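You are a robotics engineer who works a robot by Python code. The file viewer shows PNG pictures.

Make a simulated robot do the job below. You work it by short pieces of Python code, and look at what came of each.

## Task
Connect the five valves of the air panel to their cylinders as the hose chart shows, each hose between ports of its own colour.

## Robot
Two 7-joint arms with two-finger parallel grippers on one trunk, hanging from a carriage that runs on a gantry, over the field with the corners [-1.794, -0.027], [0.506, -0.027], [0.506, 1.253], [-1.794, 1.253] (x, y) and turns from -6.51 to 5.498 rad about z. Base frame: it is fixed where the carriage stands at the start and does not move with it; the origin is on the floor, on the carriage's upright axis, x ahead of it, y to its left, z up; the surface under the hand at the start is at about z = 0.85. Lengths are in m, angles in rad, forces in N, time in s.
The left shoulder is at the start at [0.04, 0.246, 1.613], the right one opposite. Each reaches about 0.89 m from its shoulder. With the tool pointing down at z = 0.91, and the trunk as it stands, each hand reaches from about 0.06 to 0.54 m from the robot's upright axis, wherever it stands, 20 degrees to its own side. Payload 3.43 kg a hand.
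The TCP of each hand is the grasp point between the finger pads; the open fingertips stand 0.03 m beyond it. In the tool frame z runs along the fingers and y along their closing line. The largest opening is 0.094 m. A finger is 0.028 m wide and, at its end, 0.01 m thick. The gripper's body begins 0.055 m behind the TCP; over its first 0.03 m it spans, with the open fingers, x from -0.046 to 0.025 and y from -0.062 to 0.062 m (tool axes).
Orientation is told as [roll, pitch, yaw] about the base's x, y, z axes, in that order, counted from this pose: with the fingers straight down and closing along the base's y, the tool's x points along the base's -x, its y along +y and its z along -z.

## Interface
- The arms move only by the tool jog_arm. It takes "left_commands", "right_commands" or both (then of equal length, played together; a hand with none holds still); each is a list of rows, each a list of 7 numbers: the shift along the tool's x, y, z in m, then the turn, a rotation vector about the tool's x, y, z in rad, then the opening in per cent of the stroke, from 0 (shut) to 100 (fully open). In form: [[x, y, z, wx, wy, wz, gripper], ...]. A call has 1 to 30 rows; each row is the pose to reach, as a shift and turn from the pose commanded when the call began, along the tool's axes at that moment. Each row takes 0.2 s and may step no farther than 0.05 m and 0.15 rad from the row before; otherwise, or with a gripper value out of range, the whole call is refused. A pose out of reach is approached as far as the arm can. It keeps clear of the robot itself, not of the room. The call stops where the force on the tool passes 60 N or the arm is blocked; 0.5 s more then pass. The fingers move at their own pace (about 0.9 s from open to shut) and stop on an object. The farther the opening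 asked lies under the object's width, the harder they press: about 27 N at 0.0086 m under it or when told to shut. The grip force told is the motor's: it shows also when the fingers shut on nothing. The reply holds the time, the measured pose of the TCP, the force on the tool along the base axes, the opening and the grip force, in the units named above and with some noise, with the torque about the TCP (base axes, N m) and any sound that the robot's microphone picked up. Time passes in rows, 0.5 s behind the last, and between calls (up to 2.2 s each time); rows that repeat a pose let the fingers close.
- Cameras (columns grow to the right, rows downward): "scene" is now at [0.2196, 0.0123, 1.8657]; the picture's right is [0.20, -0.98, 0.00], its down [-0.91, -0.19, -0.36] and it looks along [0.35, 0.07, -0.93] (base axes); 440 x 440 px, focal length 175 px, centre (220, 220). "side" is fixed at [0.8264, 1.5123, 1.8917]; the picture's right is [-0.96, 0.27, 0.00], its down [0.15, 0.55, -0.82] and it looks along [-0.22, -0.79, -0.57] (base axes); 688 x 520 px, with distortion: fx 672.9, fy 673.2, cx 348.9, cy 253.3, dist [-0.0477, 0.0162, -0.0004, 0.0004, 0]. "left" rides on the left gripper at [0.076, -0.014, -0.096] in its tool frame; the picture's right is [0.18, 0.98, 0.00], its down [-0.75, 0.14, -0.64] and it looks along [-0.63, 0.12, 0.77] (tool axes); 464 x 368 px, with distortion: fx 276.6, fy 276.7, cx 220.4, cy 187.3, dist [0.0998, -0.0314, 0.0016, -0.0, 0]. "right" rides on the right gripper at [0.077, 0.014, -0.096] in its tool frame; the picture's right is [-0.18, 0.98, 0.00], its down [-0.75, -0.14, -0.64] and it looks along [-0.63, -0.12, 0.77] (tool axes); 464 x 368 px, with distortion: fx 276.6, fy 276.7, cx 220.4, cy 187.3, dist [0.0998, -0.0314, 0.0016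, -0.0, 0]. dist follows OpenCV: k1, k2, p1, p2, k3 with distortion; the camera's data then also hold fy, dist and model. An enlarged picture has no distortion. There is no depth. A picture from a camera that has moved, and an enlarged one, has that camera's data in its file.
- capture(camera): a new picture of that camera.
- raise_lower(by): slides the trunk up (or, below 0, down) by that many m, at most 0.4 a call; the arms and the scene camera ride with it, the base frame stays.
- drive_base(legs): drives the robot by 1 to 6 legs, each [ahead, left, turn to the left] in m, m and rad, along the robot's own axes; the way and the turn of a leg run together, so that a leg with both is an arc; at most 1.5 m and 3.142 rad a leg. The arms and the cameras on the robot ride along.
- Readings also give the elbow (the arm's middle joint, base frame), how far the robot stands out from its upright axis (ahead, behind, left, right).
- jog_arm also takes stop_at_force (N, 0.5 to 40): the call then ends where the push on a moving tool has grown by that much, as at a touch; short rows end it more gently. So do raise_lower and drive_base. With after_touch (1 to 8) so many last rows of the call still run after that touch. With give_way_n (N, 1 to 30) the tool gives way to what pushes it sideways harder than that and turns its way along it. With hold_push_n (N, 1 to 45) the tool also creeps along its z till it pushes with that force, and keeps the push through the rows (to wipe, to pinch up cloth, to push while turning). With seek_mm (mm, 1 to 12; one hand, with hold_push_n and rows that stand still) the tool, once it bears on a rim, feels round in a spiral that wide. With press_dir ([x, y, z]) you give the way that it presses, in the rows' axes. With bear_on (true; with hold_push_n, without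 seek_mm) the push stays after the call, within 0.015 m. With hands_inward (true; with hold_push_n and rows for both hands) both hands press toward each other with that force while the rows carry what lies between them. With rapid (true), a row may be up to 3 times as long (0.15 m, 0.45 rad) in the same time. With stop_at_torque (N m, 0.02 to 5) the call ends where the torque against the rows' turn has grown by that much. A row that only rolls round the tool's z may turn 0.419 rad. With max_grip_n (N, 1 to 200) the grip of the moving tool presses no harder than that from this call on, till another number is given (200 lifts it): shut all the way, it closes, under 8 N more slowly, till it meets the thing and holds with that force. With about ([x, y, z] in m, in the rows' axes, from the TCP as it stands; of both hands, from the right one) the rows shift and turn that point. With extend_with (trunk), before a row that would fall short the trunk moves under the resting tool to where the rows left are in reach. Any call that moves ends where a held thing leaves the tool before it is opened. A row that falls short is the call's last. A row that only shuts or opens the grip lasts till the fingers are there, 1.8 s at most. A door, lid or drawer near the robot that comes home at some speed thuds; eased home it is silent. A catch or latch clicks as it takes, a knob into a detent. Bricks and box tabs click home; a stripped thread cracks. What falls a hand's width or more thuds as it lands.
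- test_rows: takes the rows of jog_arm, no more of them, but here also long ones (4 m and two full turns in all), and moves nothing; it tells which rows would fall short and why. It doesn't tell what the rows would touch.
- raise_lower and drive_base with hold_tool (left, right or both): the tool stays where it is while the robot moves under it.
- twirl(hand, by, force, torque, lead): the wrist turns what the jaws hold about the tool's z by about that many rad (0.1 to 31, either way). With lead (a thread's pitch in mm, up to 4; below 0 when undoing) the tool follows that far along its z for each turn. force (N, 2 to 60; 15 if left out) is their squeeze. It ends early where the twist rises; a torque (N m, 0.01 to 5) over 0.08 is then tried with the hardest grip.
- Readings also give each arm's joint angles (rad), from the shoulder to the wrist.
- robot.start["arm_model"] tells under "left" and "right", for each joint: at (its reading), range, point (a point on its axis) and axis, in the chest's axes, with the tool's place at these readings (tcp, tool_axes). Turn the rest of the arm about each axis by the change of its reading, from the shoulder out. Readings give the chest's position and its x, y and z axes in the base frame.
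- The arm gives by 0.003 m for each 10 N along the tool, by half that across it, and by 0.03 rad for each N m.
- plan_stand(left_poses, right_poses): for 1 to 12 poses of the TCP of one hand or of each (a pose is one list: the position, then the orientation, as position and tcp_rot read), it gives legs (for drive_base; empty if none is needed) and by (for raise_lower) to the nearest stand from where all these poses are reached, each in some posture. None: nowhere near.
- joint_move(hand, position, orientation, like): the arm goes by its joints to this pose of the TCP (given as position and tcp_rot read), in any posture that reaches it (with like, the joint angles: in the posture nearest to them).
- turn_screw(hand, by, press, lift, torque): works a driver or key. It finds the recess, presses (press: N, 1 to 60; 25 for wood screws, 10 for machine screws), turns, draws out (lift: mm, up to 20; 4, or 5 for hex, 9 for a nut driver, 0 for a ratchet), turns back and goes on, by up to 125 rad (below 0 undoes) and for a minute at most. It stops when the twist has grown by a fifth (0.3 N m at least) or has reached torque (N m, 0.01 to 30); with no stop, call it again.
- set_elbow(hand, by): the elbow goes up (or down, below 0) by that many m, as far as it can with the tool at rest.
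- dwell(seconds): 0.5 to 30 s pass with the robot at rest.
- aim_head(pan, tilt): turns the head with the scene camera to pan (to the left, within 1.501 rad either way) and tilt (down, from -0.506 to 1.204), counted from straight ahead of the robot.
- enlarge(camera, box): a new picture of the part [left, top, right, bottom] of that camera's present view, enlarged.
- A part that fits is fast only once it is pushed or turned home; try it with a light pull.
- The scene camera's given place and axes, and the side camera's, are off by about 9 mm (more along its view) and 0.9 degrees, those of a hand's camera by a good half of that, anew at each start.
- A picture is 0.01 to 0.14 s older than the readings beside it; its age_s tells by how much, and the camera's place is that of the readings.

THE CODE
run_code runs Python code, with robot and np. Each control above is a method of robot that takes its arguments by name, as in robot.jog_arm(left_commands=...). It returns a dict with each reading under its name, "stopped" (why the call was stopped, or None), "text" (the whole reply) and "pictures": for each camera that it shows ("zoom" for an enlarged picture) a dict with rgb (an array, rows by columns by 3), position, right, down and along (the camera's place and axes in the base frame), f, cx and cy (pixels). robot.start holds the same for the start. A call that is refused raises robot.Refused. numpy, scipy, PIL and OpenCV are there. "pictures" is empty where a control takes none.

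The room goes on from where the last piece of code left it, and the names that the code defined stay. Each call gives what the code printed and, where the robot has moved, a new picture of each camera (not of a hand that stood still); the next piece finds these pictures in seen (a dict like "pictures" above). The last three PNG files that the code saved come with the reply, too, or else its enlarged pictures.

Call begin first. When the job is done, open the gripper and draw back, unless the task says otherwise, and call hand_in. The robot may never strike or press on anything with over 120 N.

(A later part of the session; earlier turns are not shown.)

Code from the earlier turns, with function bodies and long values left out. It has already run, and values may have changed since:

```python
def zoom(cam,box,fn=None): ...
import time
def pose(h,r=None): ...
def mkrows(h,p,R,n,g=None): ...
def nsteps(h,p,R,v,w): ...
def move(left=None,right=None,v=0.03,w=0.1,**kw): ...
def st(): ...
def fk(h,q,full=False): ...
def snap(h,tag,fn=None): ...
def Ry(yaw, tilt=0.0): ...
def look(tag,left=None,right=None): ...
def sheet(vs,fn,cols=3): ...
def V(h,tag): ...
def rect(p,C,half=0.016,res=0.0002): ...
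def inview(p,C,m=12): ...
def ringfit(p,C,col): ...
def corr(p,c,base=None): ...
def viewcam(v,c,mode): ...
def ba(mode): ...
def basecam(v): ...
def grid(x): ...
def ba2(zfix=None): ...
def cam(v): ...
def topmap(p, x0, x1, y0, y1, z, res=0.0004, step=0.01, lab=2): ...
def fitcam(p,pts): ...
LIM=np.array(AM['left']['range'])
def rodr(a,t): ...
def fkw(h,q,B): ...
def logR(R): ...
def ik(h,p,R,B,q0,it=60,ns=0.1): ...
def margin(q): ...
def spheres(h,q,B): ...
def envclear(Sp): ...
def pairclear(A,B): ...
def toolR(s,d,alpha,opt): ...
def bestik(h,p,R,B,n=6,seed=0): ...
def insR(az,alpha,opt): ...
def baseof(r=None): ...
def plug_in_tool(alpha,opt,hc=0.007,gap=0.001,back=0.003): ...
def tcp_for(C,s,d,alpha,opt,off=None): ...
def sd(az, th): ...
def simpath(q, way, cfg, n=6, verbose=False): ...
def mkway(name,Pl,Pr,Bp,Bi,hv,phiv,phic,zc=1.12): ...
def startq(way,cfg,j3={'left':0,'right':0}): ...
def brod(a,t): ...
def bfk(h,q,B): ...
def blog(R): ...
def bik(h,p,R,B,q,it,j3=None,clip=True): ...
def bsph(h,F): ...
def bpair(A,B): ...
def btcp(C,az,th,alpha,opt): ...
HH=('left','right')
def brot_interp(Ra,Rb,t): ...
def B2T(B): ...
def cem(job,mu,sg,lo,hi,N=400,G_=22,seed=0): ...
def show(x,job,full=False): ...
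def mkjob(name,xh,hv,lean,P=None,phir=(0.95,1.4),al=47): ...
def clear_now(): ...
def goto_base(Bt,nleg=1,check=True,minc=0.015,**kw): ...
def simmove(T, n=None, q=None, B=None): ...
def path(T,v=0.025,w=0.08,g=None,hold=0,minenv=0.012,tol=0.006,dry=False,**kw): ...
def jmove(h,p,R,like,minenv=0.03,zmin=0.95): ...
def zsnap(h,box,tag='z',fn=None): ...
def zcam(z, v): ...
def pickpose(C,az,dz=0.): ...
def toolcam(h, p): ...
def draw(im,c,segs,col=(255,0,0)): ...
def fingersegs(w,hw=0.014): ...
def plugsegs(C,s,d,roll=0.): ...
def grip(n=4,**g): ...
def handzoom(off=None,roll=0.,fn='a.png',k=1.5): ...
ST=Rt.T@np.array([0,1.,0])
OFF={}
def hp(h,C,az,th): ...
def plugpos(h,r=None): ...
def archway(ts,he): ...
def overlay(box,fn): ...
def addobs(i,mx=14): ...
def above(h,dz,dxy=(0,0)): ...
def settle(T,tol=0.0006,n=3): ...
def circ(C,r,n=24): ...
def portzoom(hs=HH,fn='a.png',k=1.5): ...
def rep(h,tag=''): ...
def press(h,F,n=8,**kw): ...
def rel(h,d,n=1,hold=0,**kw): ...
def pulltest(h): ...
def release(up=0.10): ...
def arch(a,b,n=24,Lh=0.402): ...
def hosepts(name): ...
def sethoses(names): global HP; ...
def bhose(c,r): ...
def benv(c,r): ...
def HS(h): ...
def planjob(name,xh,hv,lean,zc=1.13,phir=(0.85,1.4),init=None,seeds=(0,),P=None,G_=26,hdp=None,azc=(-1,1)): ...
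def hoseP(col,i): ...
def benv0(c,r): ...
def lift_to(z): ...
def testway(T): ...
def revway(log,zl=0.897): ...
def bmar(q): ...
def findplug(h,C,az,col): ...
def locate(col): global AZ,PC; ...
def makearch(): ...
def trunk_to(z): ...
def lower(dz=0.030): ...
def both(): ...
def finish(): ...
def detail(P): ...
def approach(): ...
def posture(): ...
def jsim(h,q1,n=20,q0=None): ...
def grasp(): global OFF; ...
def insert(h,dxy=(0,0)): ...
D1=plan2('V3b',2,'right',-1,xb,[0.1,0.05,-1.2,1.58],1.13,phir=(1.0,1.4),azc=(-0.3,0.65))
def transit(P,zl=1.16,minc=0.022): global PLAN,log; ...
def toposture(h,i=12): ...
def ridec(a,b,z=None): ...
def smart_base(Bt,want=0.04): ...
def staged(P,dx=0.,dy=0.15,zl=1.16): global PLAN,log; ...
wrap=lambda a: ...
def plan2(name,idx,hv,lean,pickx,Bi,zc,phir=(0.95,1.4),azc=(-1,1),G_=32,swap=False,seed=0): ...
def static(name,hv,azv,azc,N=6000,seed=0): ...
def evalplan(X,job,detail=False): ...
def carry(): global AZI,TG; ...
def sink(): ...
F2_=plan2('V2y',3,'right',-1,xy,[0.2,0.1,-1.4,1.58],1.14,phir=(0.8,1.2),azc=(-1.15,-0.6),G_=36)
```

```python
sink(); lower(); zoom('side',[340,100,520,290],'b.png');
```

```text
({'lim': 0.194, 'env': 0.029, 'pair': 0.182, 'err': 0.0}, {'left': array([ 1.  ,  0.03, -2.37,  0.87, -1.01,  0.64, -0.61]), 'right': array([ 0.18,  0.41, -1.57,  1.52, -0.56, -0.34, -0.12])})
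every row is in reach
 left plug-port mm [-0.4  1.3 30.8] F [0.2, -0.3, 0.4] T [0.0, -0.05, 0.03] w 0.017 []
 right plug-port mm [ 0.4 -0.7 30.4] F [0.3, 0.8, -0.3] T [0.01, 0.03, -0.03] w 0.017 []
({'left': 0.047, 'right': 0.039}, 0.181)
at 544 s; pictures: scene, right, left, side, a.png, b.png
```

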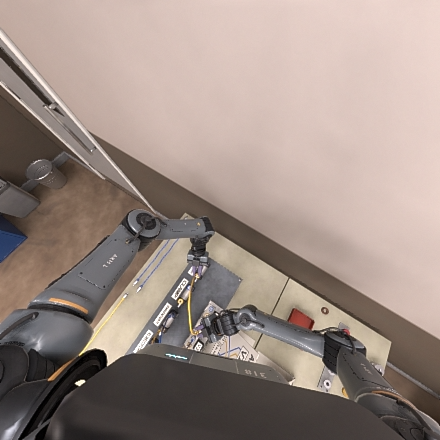

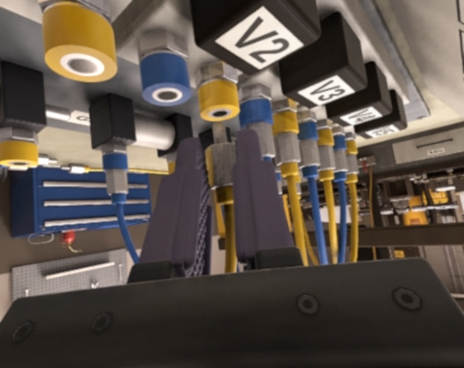

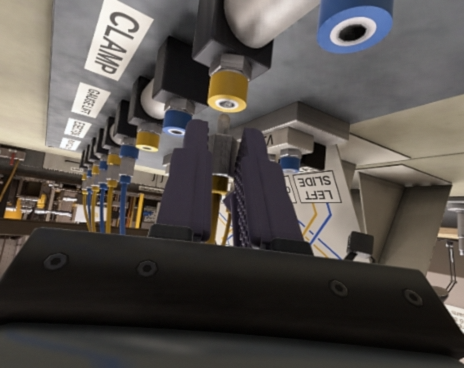

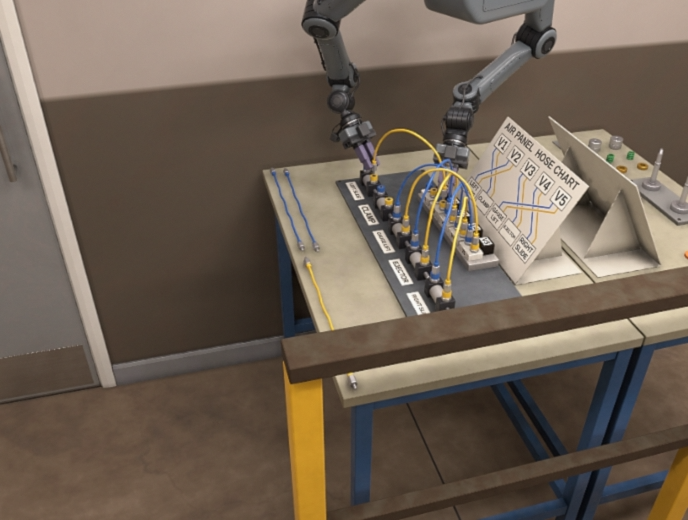

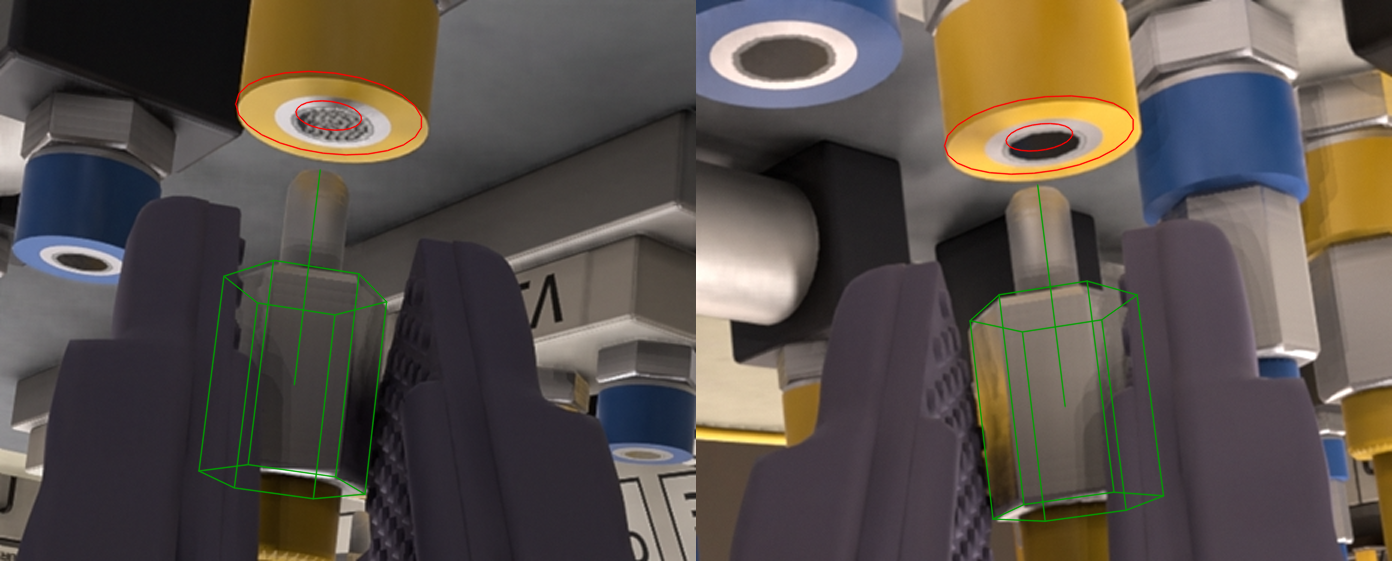

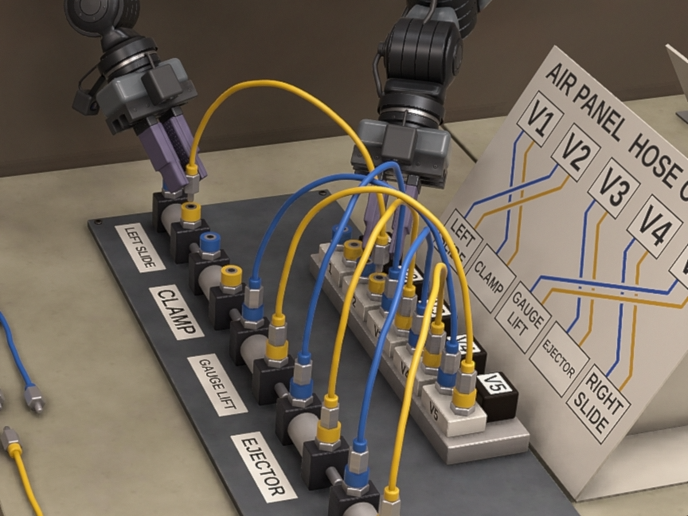

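```python
ok=both(); print(ok)
```

```text
STOPPED: stopped in row 17 (right hand): the force on the tool changed by as much as was asked; the commanded pose now lies on the row's line, as far along as the tool got
enter right plug-port mm [ 0.2  0.1 17.6] F [-2.1, 1.5, 0.7] T [0.1, 0.03, 0.04] w 0.017 []
press right plug-port mm [ 1.3 -0.3 10.2] F [-4.5, -0.6, 16.3] T [0.22, -0.05, 0.1] w 0.017 ['heard: snap']
    ['heard: snap']
pull right plug-port mm [ 1.   0.3 10.1] F [-2.5, 0.4, -7.6] T [-0.1, 0.18, 0.05] w 0.017 []
relax right plug-port mm [ 1.   0.2 10. ] F [-4.4, 0.2, -2.0] T [-0.07, 0.14, 0.05] w 0.017 []
right holds True
STOPPED: stopped in row 18 (left hand): the force on the tool changed by as much as was asked; the commanded pose now lies on the row's line, as far along as the tool got
enter left plug-port mm [ 0.   0.3 16.7] F [0.0, 0.2, 0.9] T [0.02, 0.02, -0.03] w 0.017 []
press left plug-port mm [ 0.2  0.2 11.1] F [-1.5, 1.1, 12.1] T [0.26, 0.14, 0.02] w 0.017 ['heard: snap']
    ['heard: snap']
pull left plug-port mm [ 0.   0.4 11. ] F [-0.9, -2.2, -4.5] T [-0.08, -0.01, 0.0] w 0.017 []
relax left plug-port mm [ 0.2  0.5 11.1] F [-0.4, -0.4, 3.1] T [0.0, 0.02, 0.01] w 0.017 []
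left holds True
True
at 561 s; pictures: scene, right, left, side, a.png
```

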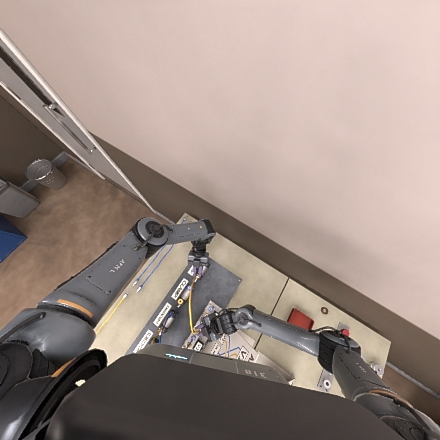

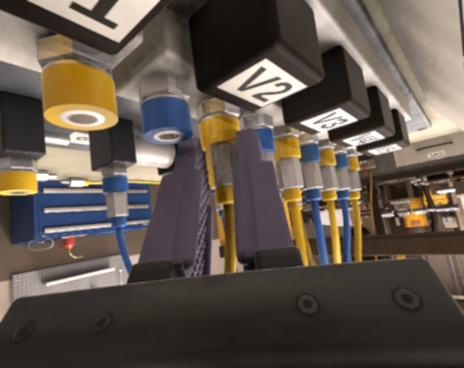

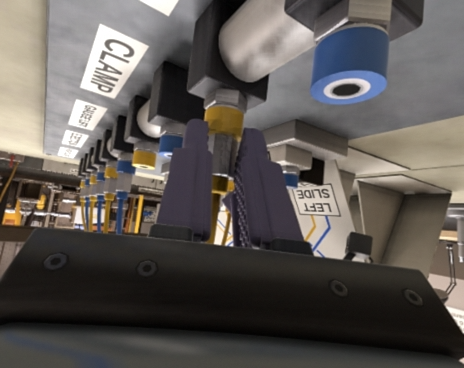

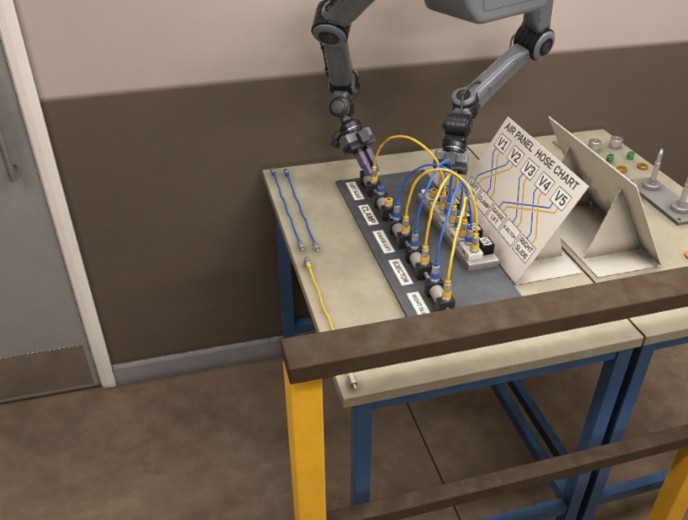

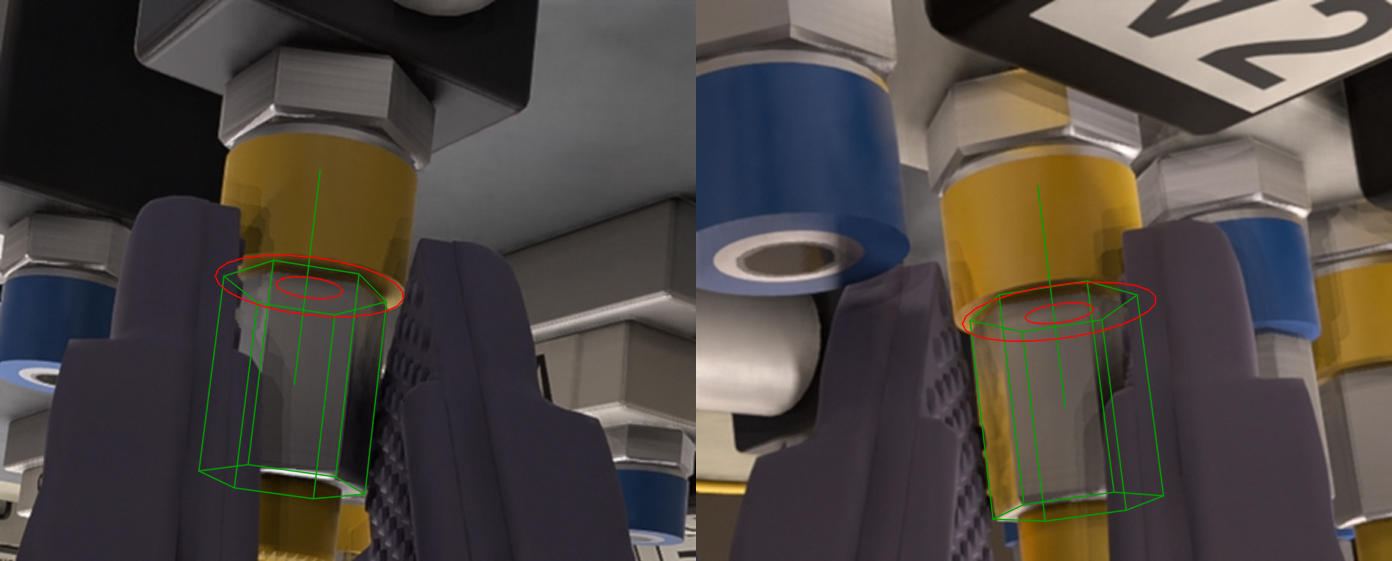

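```python
def release(up=0.10,back=0.03):
    grip(3,left=28,right=28)
    T={}
    for h in HH:
        p,R=pose(h); p1=p-back*R[:,2]; T[h]=[(p1,R),(p1+[0,0,up],R)]
    print(simmove(T))
    path({h:T[h][:1] for h in HH},v=0.008)
    for h in HH: rep(h,'out')
    path({h:T[h][1:] for h in HH},v=0.02)
finish()
xb=D1['x'].copy(); xb[0]+=0.038
t0=time.time()
G1=plan2('V2b',3,'right',-1,xb,[0.25,0.04,-1.6,1.56],1.12,phir=(0.75,1.2),azc=(-0.9,-0.4),G_=36); print(time.time()-t0)
zoom('side',[340,100,520,290],'b.png');
```

```text
({'lim': 0.186, 'env': 0.027, 'pair': 0.189, 'err': 0.0}, {'left': array([ 1.18,  0.29, -2.05,  1.32, -1.28,  0.44, -0.55]), 'right': array([ 0.23,  0.56, -1.5 ,  1.97, -0.76, -0.53,  0.15])})
out left plug-port mm [  9.5 -18.6  33.3] F [-0.3, 0.0, 0.2] T [0.01, 0.0, -0.01] w 0.0258 []
out right plug-port mm [-10.9 -18.5  32.5] F [0.6, 0.4, 0.5] T [0.01, -0.02, -0.01] w 0.0259 []
['V4y', 'V4b', 'V3y', 'V5b', 'V3b', 'V5y', 'V2y'] ({'left': 0.029, 'right': 0.041}, 0.197)
V2b right ['B', 'B'] {'lim': 0.162, 'env': 0.032, 'pair': 0.052, 'body': 0.107, 'err': 0.0, 'rate': 0.292, 'tw': 2.294, 'dch': -1.686, 'sc': 0.137} Bp [ 0.44 -0.   -1.19  1.61] Bi [ 0.05 -0.01 -2.09  1.58] az [ 4.01 -0.63] [0.13 0.07 0.06]
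    pick [-0.27 -0.11 -0.67  0.95  0.35 -1.59  0.  ] [ 0.66 -0.11 -2.37  0.72 -0.39 -1.04 -0.19] 0.056 0.052
    ins [-0.29  1.16 -0.84  1.5  -0.59  0.4  -0.27] [ 0.53 -0.06 -1.92  1.22 -1.04 -0.14 -0.16] 0.032 0.216
arch [0.351 0.182 0.546 0.03  0.209 0.568]
arch [0.346 0.18  0.511 0.027 0.205 0.598]
arch [0.344 0.181 0.476 0.027 0.2   0.53 ]
arch [0.314 0.182 0.443 0.031 0.195 0.472]
lift [0.254 0.26  0.268 0.032 0.261 0.23 ]
ins [0.034 0.064 0.738 0.054 0.021 0.325]
ins [0.034 0.061 0.795 0.042 0.026 0.277]
ins [0.033 0.06  0.857 0.032 0.025 0.209]
31.97087335586548
at 565 s; pictures: scene, right, left, side, b.png
```

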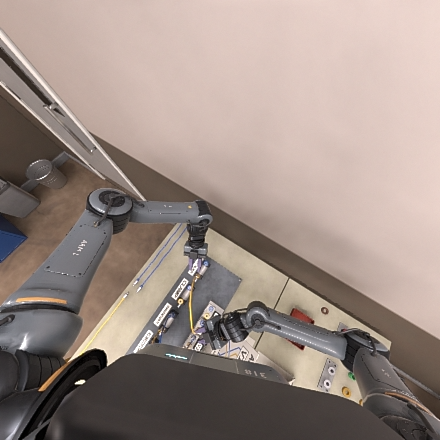

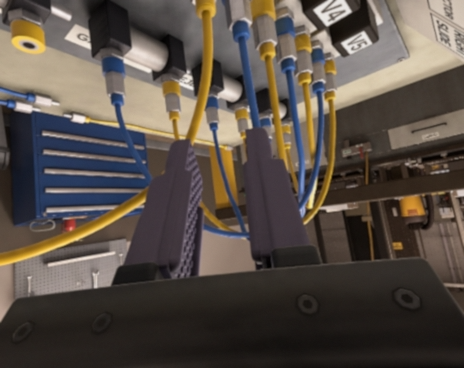

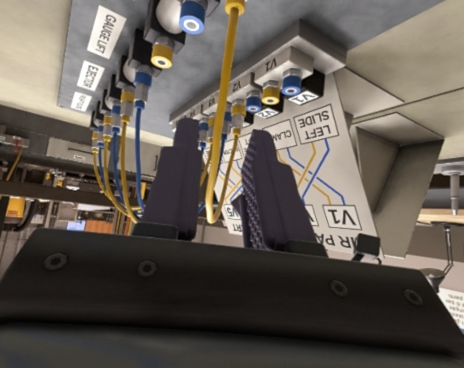

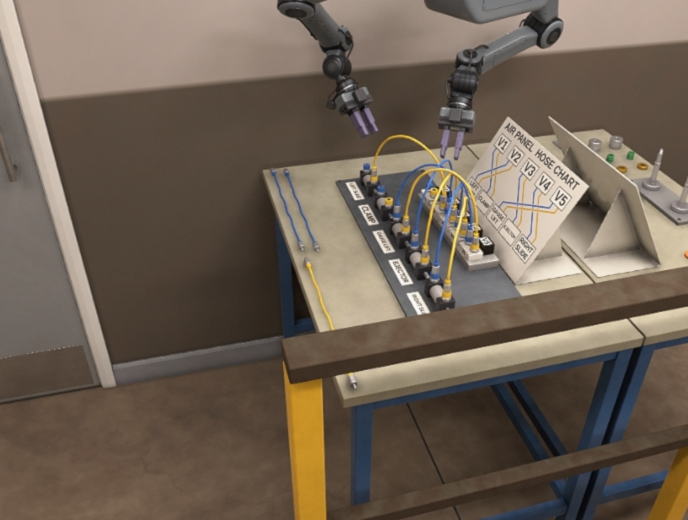

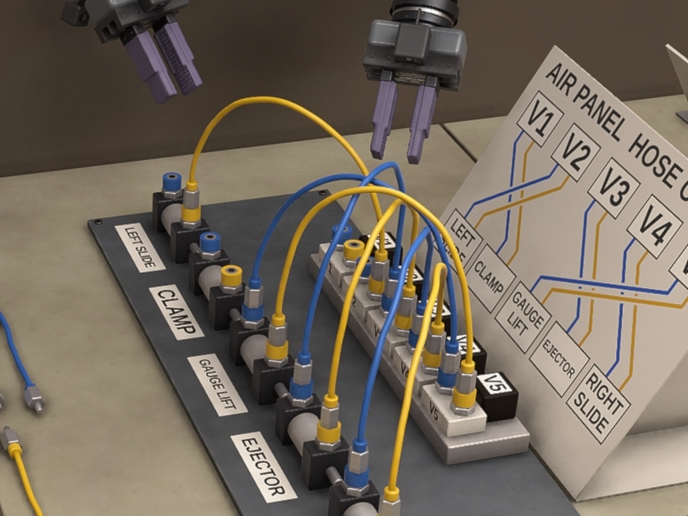

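```python
staged(G1,dx=0,dy=0.15,zl=1.175); approach()
```

```text
({'lim': 0.093, 'env': 0.03, 'pair': 0.195, 'err': 0.0}, {'left': array([ 1.33,  0.42, -1.95,  1.62, -1.37,  0.46, -0.4 ]), 'right': array([ 0.31,  0.56, -1.46,  2.25, -0.99, -0.64,  0.5 ])})
ride clearance 0.037
base [0.4417, 0.1454, -1.189] want [ 0.444  0.15  -1.19 ]
every row is in reach
left [-0.99  0.99 -1.42  1.88  1.3   0.22  0.37] [0.] {'env': 0.101, 'pair': 0.055, 'zmin': 1.07}
  got [-0.988, 0.986, -1.412, 1.876, 1.293, 0.213, 0.368] [-0.0002  0.0017  0.0004]
right [ 0.87 -0.01 -1.6   1.4  -1.29  0.05  0.14] [0.] {'env': 0.192, 'pair': 0.2, 'zmin': 1.091}
  got [0.918, -0.01, -1.669, 1.419, -1.22, 0.11, 0.175] [ 0.0006 -0.001   0.0006]
ride clearance 0.036
base [0.4407, -0.0009, -1.194] want [ 0.444 -0.    -1.19 ]
({'lim': 0.034, 'env': 0.022, 'pair': 0.053, 'err': 0.0}, {'left': array([-0.28, -0.1 , -0.65,  0.96,  0.29, -1.59,  0.05]), 'right': array([ 0.66, -0.14, -2.4 ,  0.67, -0.42, -1.01, -0.14])})
every row is in reach
({'left': 0.207, 'right': 0.056}, 0.054)
left plug [0.5129 0.0328 0.858 ] shift mm -1.2 0.1 collar w 11.4
right plug [ 0.5092 -0.4113  0.858 ] shift mm 1.3 -0.8 collar w 11.2
at 591 s; pictures: scene, right, left, side, a.png
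```

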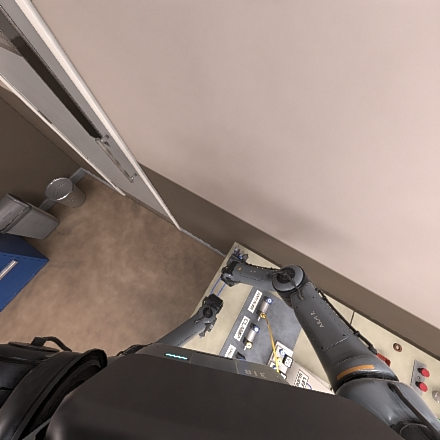

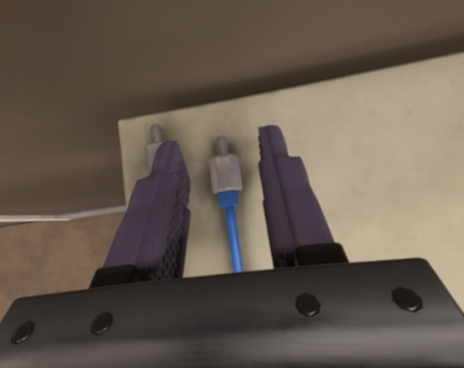

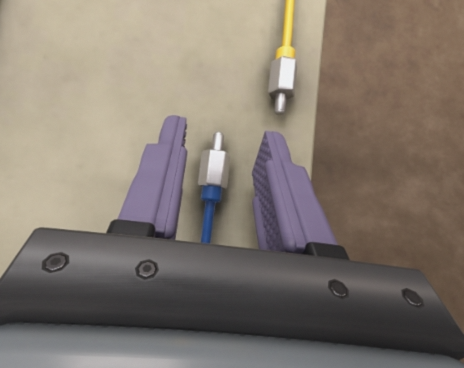

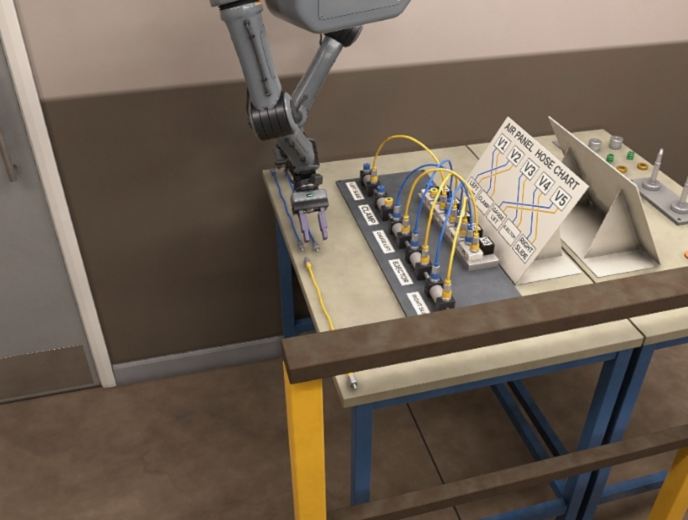

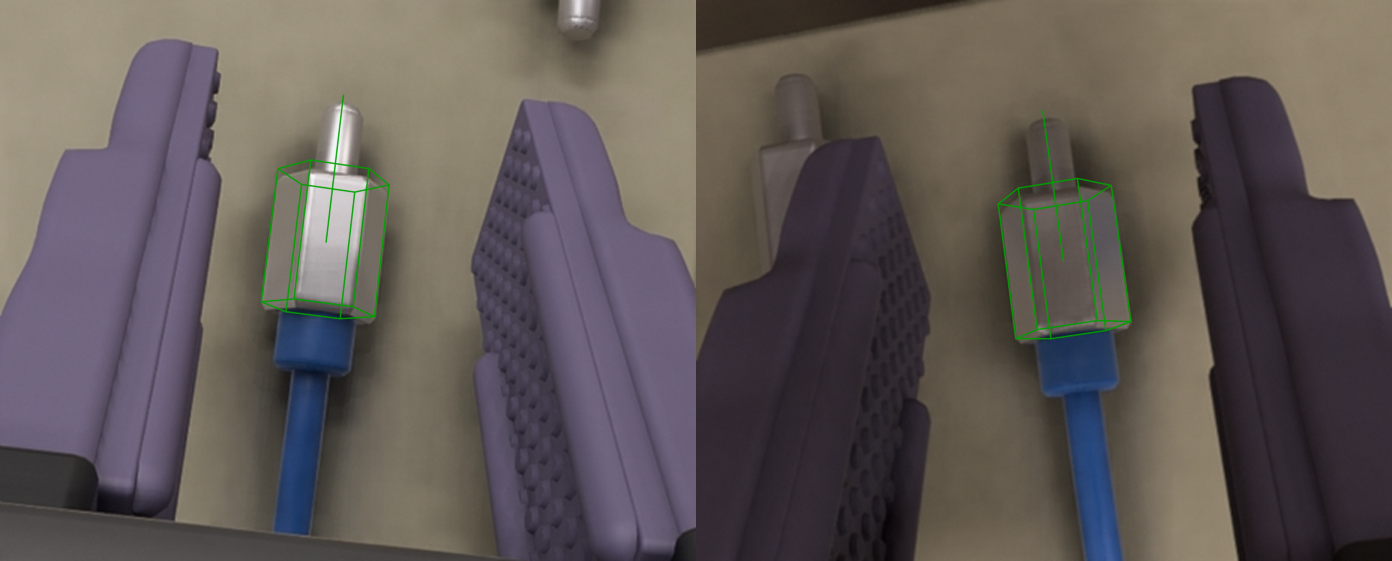

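```python
def bmar(q): return np.minimum(np.minimum(q-LIM[:,0],LIM[:,1]-q).min(1),(q[:,1]+0.17)*2)
grasp(); makearch()
```

```text
STOPPED: stopped in row 8 (left hand): the force on the tool changed by as much as was asked; the commanded pose now lies on the row's line, as far along as the tool got
left pos err [-0.6 -0.5  0.1] [0.0, 0.3, 0.4]
right pos err [-0.8  0.1  0.4] [0.4, 0.1, -1.1]
OFF {'left': array([-0.0056,  0.    ,  0.028 ]), 'right': array([-0.0079,  0.    ,  0.0268])} [0.017, 0.0169] [[0.6, -1.0, 1.0], [-0.1, 1.1, 0.4]]
({'lim': 0.106, 'env': 0.038, 'pair': 0.048, 'err': 0.0}, {'left': array([-0.95,  0.99, -1.46,  1.86,  1.33,  0.2 ,  0.39]), 'right': array([ 0.81, -0.03, -1.52,  1.35, -1.36, -0.01,  0.09])})
every row is in reach
left p [0.6368, 0.206, 1.1384] rpy [0.004, -0.752, -1.583] F [-0.2, 0.6, 0.4] w 0.017 gf 27.1 q [-0.96, 0.986, -1.456, 1.857, 1.33, 0.213, 0.387]
right p [0.6339, -0.1222, 1.1363] rpy [-0.004, -0.747, 1.56] F [-0.5, -0.6, -0.2] w 0.0169 gf 27.0 q [0.92, -0.023, -1.674, 1.405, -1.213, 0.108, 0.171]
base [0.4407, -0.0014, -1.194] chest [0.4399, -0.0007, 1.6117] t 607.2
({'left': 0.235, 'right': 0.038}, 0.271)
at 608 s; pictures: scene, right, left, side, a.png
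```

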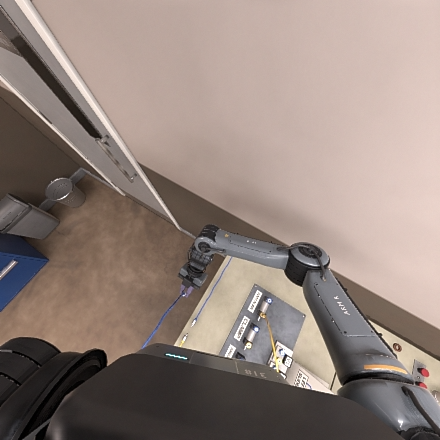

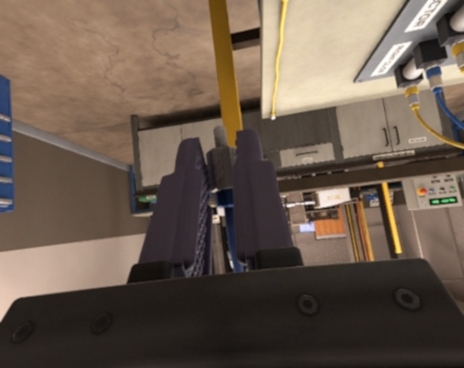

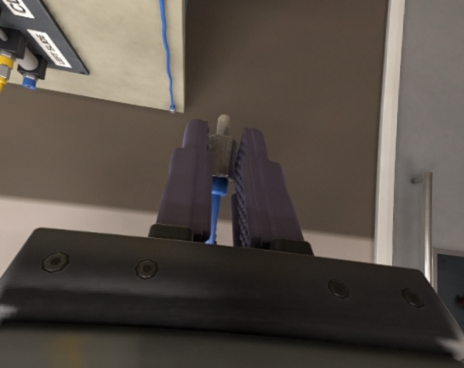

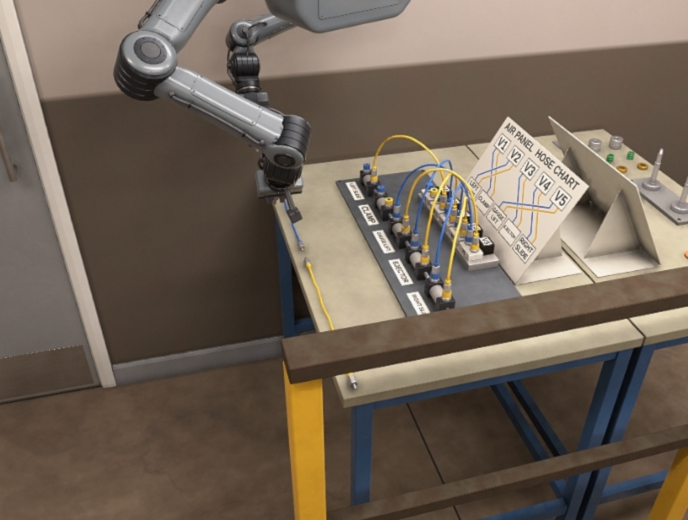

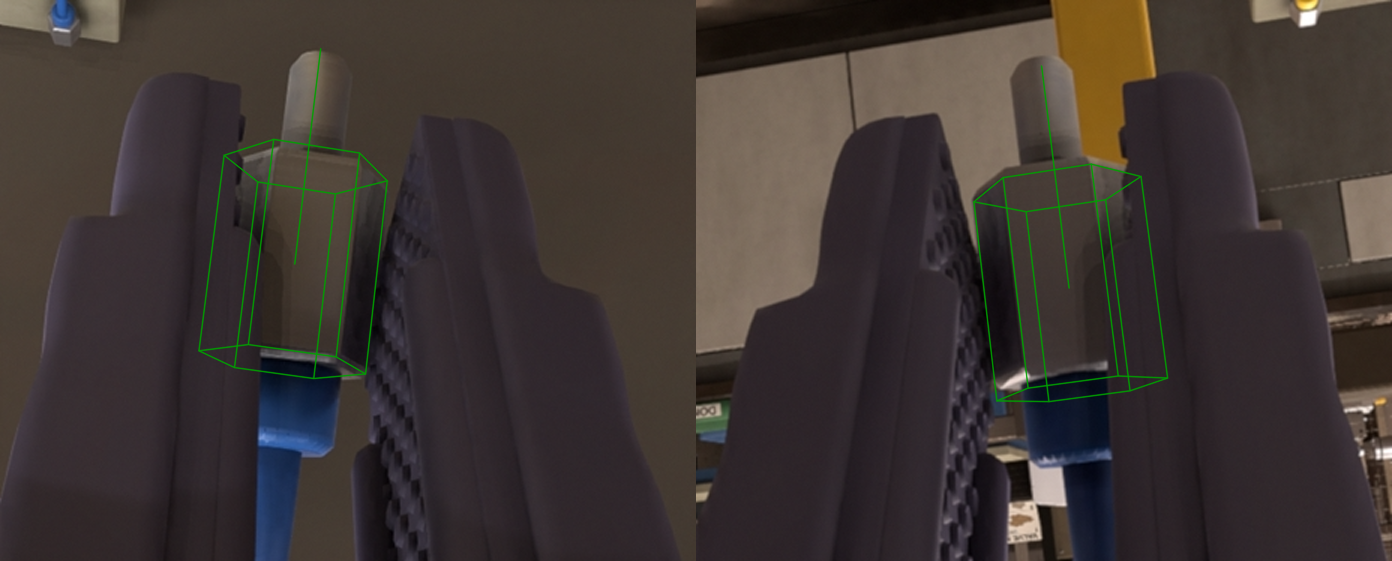

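```python
OFF['right']=OFF['right']+0.001*ST
carry(); st(); print(clear_now()); handzoom(OFF); zoom('side',[340,60,520,270],'b.png');
```

```text
ride clearance 0.037
base [0.0485, -0.0134, -2.099] want [ 0.046 -0.013 -2.092]
({'lim': 0.17, 'env': 0.037, 'pair': 0.214, 'err': 0.0}, {'left': array([-0.43,  1.7 , -0.91,  2.05, -0.19,  0.4 ,  0.07]), 'right': array([ 0.73,  0.01, -1.84,  1.78, -1.2 , -0.17,  0.31])})
every row is in reach
left p [0.3009, -0.2844, 1.1384] rpy [-0.003, -0.749, 2.519] F [0.1, 0.7, -0.2] w 0.017 gf 26.9 q [-0.447, 1.698, -0.899, 2.046, -0.19, 0.4, 0.066]
right p [0.1184, -0.0498, 1.1366] rpy [0.002, -0.749, 0.861] F [0.2, 0.0, 0.3] w 0.0169 gf 26.3 q [0.726, 0.017, -1.836, 1.789, -1.21, -0.182, 0.311]
base [0.048, -0.0134, -2.101] chest [0.0471, -0.0123, 1.6114] t 617.3
({'left': 0.037, 'right': 0.069}, 0.216)
at 617 s; pictures: scene, right, left, side, a.png, b.png
```

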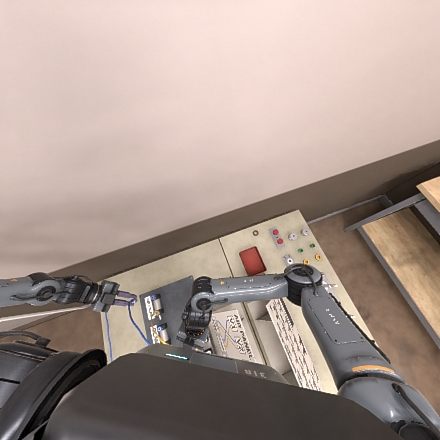

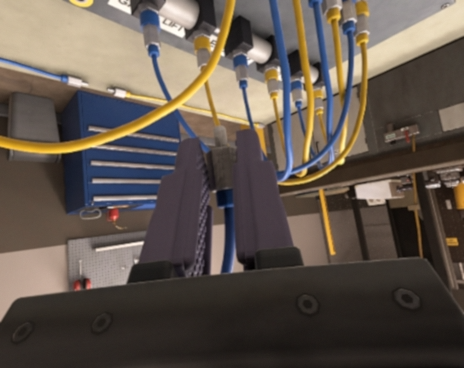

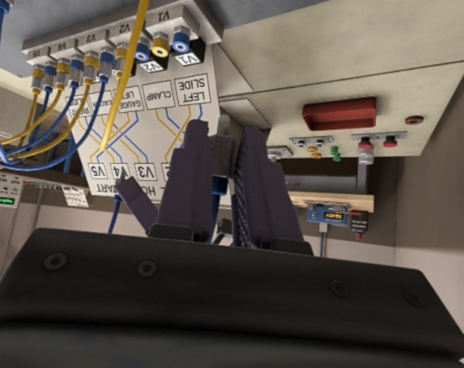

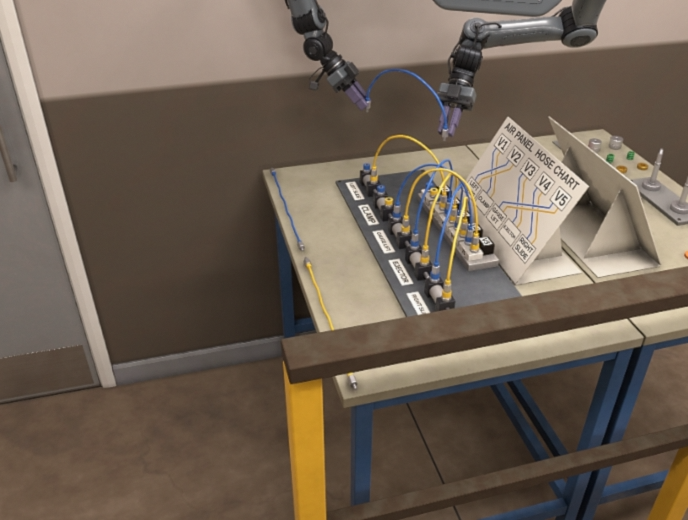

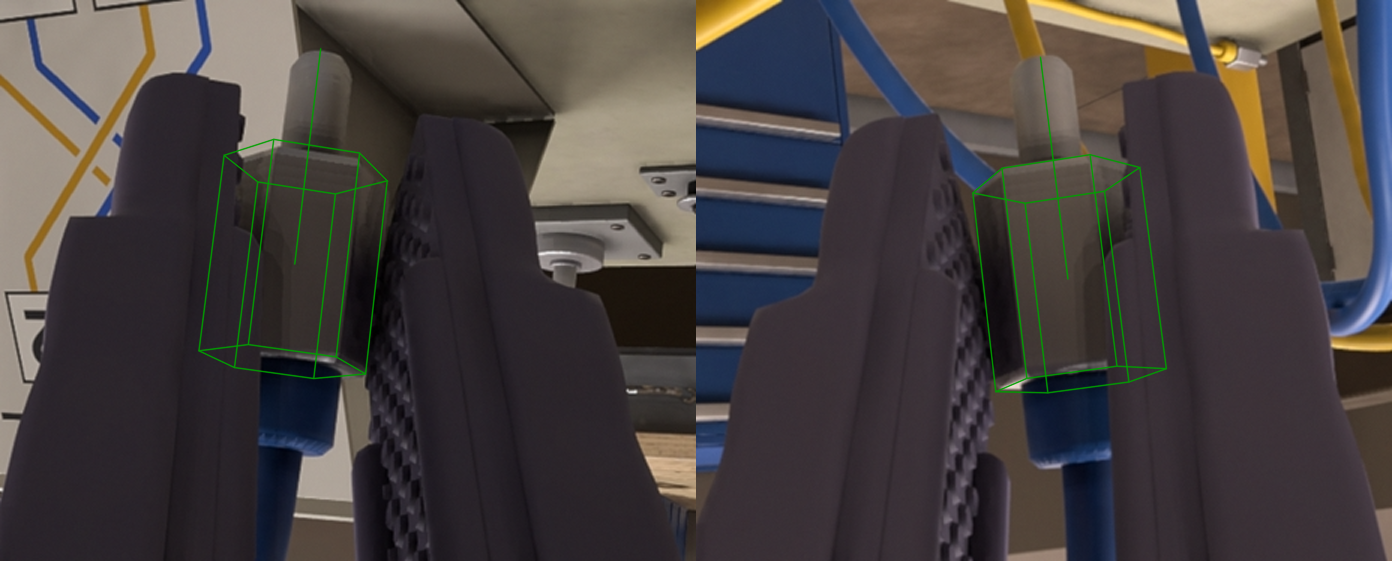

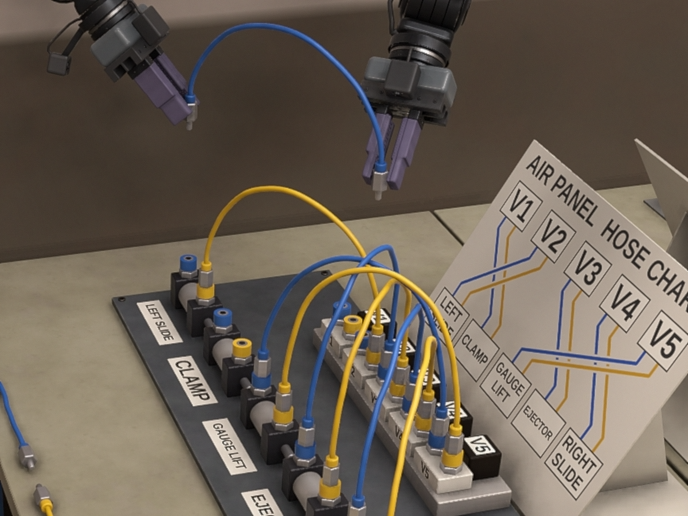

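```python
sink(); lower(); zoom('side',[340,100,520,290],'b.png');
```

```text
({'lim': 0.175, 'env': 0.031, 'pair': 0.215, 'err': 0.0}, {'left': array([-0.26,  1.17, -0.9 ,  1.5 , -0.55,  0.41, -0.25]), 'right': array([ 0.58, -0.08, -2.01,  1.22, -0.98, -0.07, -0.12])})
every row is in reach
 left plug-port mm [-0.6  0.2 29.4] F [0.3, -0.1, -1.0] T [0.01, -0.03, 0.0] w 0.017 []
 right plug-port mm [-0.8 -0.3 29.5] F [1.0, 0.8, -0.1] T [-0.04, 0.02, 0.01] w 0.0169 []
({'left': 0.035, 'right': 0.036}, 0.214)
at 622 s; pictures: scene, right, left, side, a.png, b.png
```

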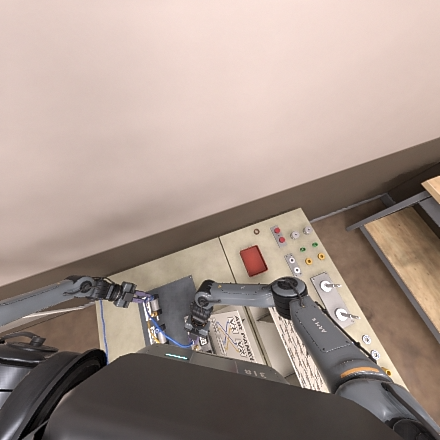

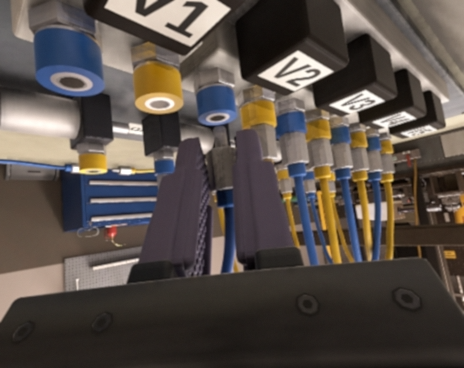

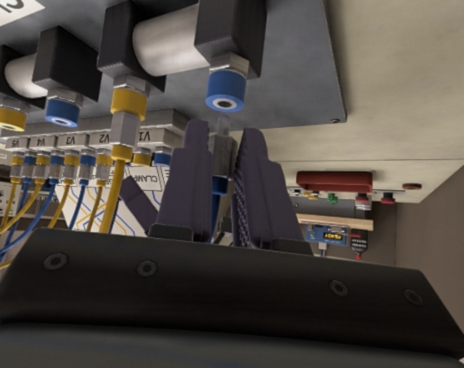

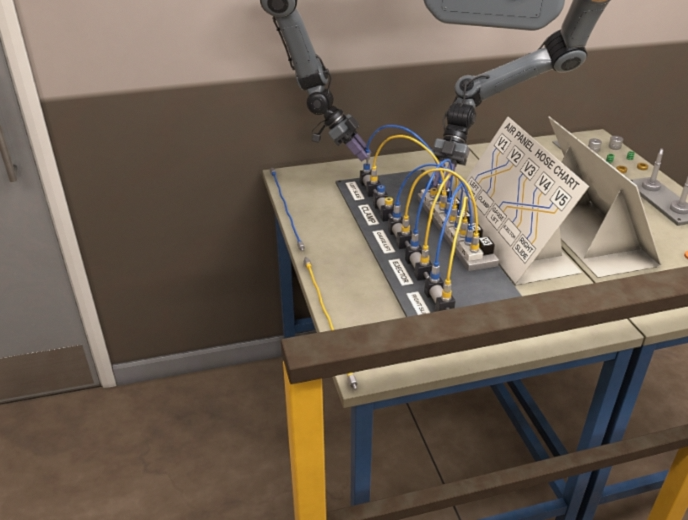

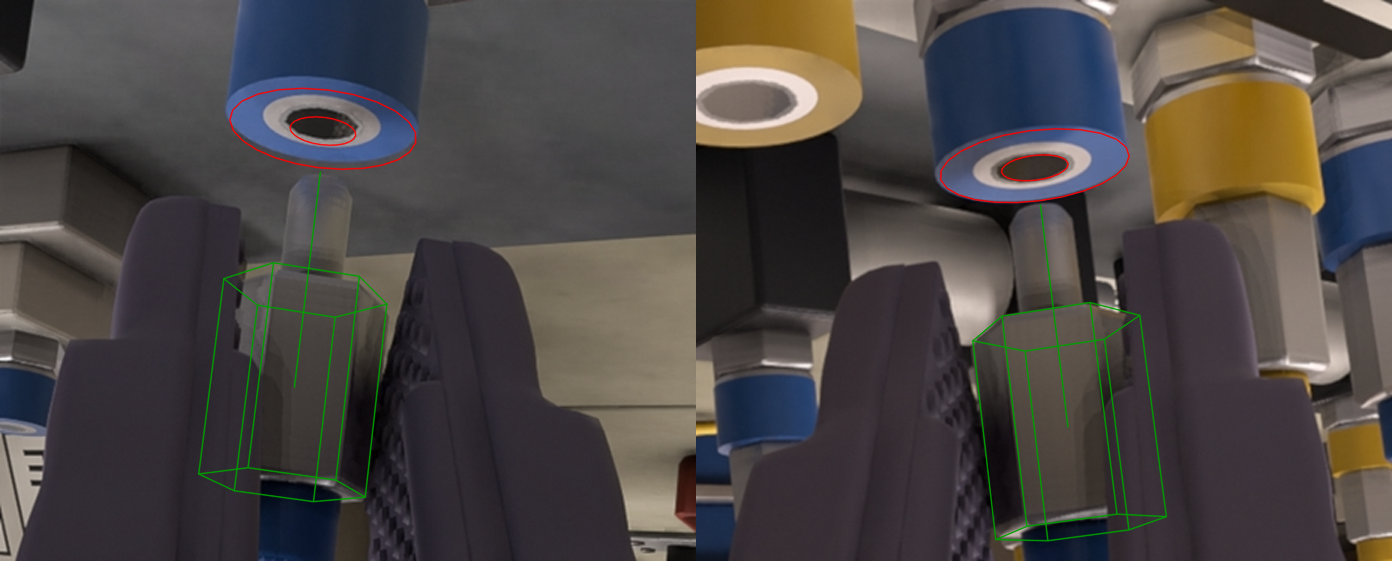

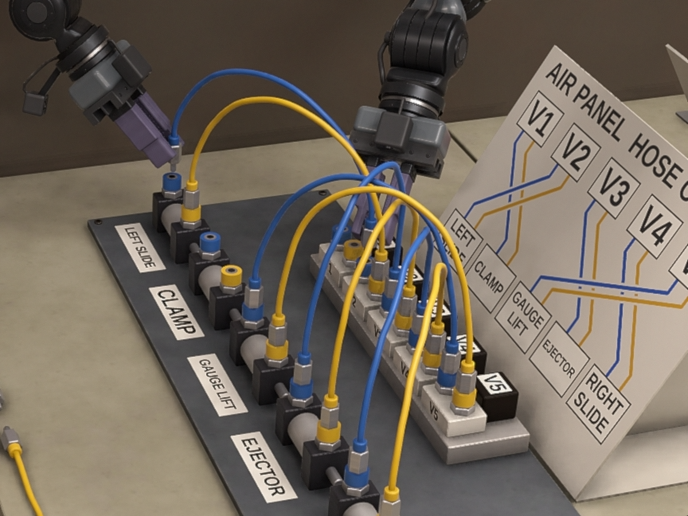

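```python
ok=both(); print(ok)
```

```text
STOPPED: stopped in row 17 (right hand): the force on the tool changed by as much as was asked; the commanded pose now lies on the row's line, as far along as the tool got
enter right plug-port mm [ 0.5  0.6 16.8] F [0.5, -0.3, -0.5] T [0.01, -0.02, 0.02] w 0.0169 []
press right plug-port mm [-0.8 -0.3 10.8] F [-3.6, 1.3, 17.3] T [0.3, -0.18, 0.09] w 0.0169 ['heard: snap']
    ['heard: snap']
pull right plug-port mm [ 0.5  0.3 11.5] F [1.1, -0.8, -7.4] T [-0.15, 0.06, -0.02] w 0.0169 []
relax right plug-port mm [ 0.5  0.2 11.4] F [-1.8, -0.4, -0.9] T [-0.08, 0.04, 0.02] w 0.0169 []
right holds True
STOPPED: stopped in row 18 (left hand): the force on the tool changed by as much as was asked; the commanded pose now lies on the row's line, as far along as the tool got
enter left plug-port mm [-1.2  1.  17. ] F [0.6, 0.1, -0.6] T [0.02, 0.01, -0.01] w 0.017 []
press left plug-port mm [ 0.6  0.2 10.5] F [1.6, 1.9, 12.2] T [0.21, 0.15, -0.05] w 0.017 ['heard: snap']
    ['heard: snap']
pull left plug-port mm [ 0.3  0.5 10.4] F [1.1, -0.8, -8.7] T [-0.08, -0.2, 0.0] w 0.017 []
relax left plug-port mm [ 0.4  0.5 10.4] F [2.0, -0.7, 2.9] T [0.0, -0.07, -0.07] w 0.017 []
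left holds True
True
at 640 s; pictures: scene, right, left, side, a.png
```

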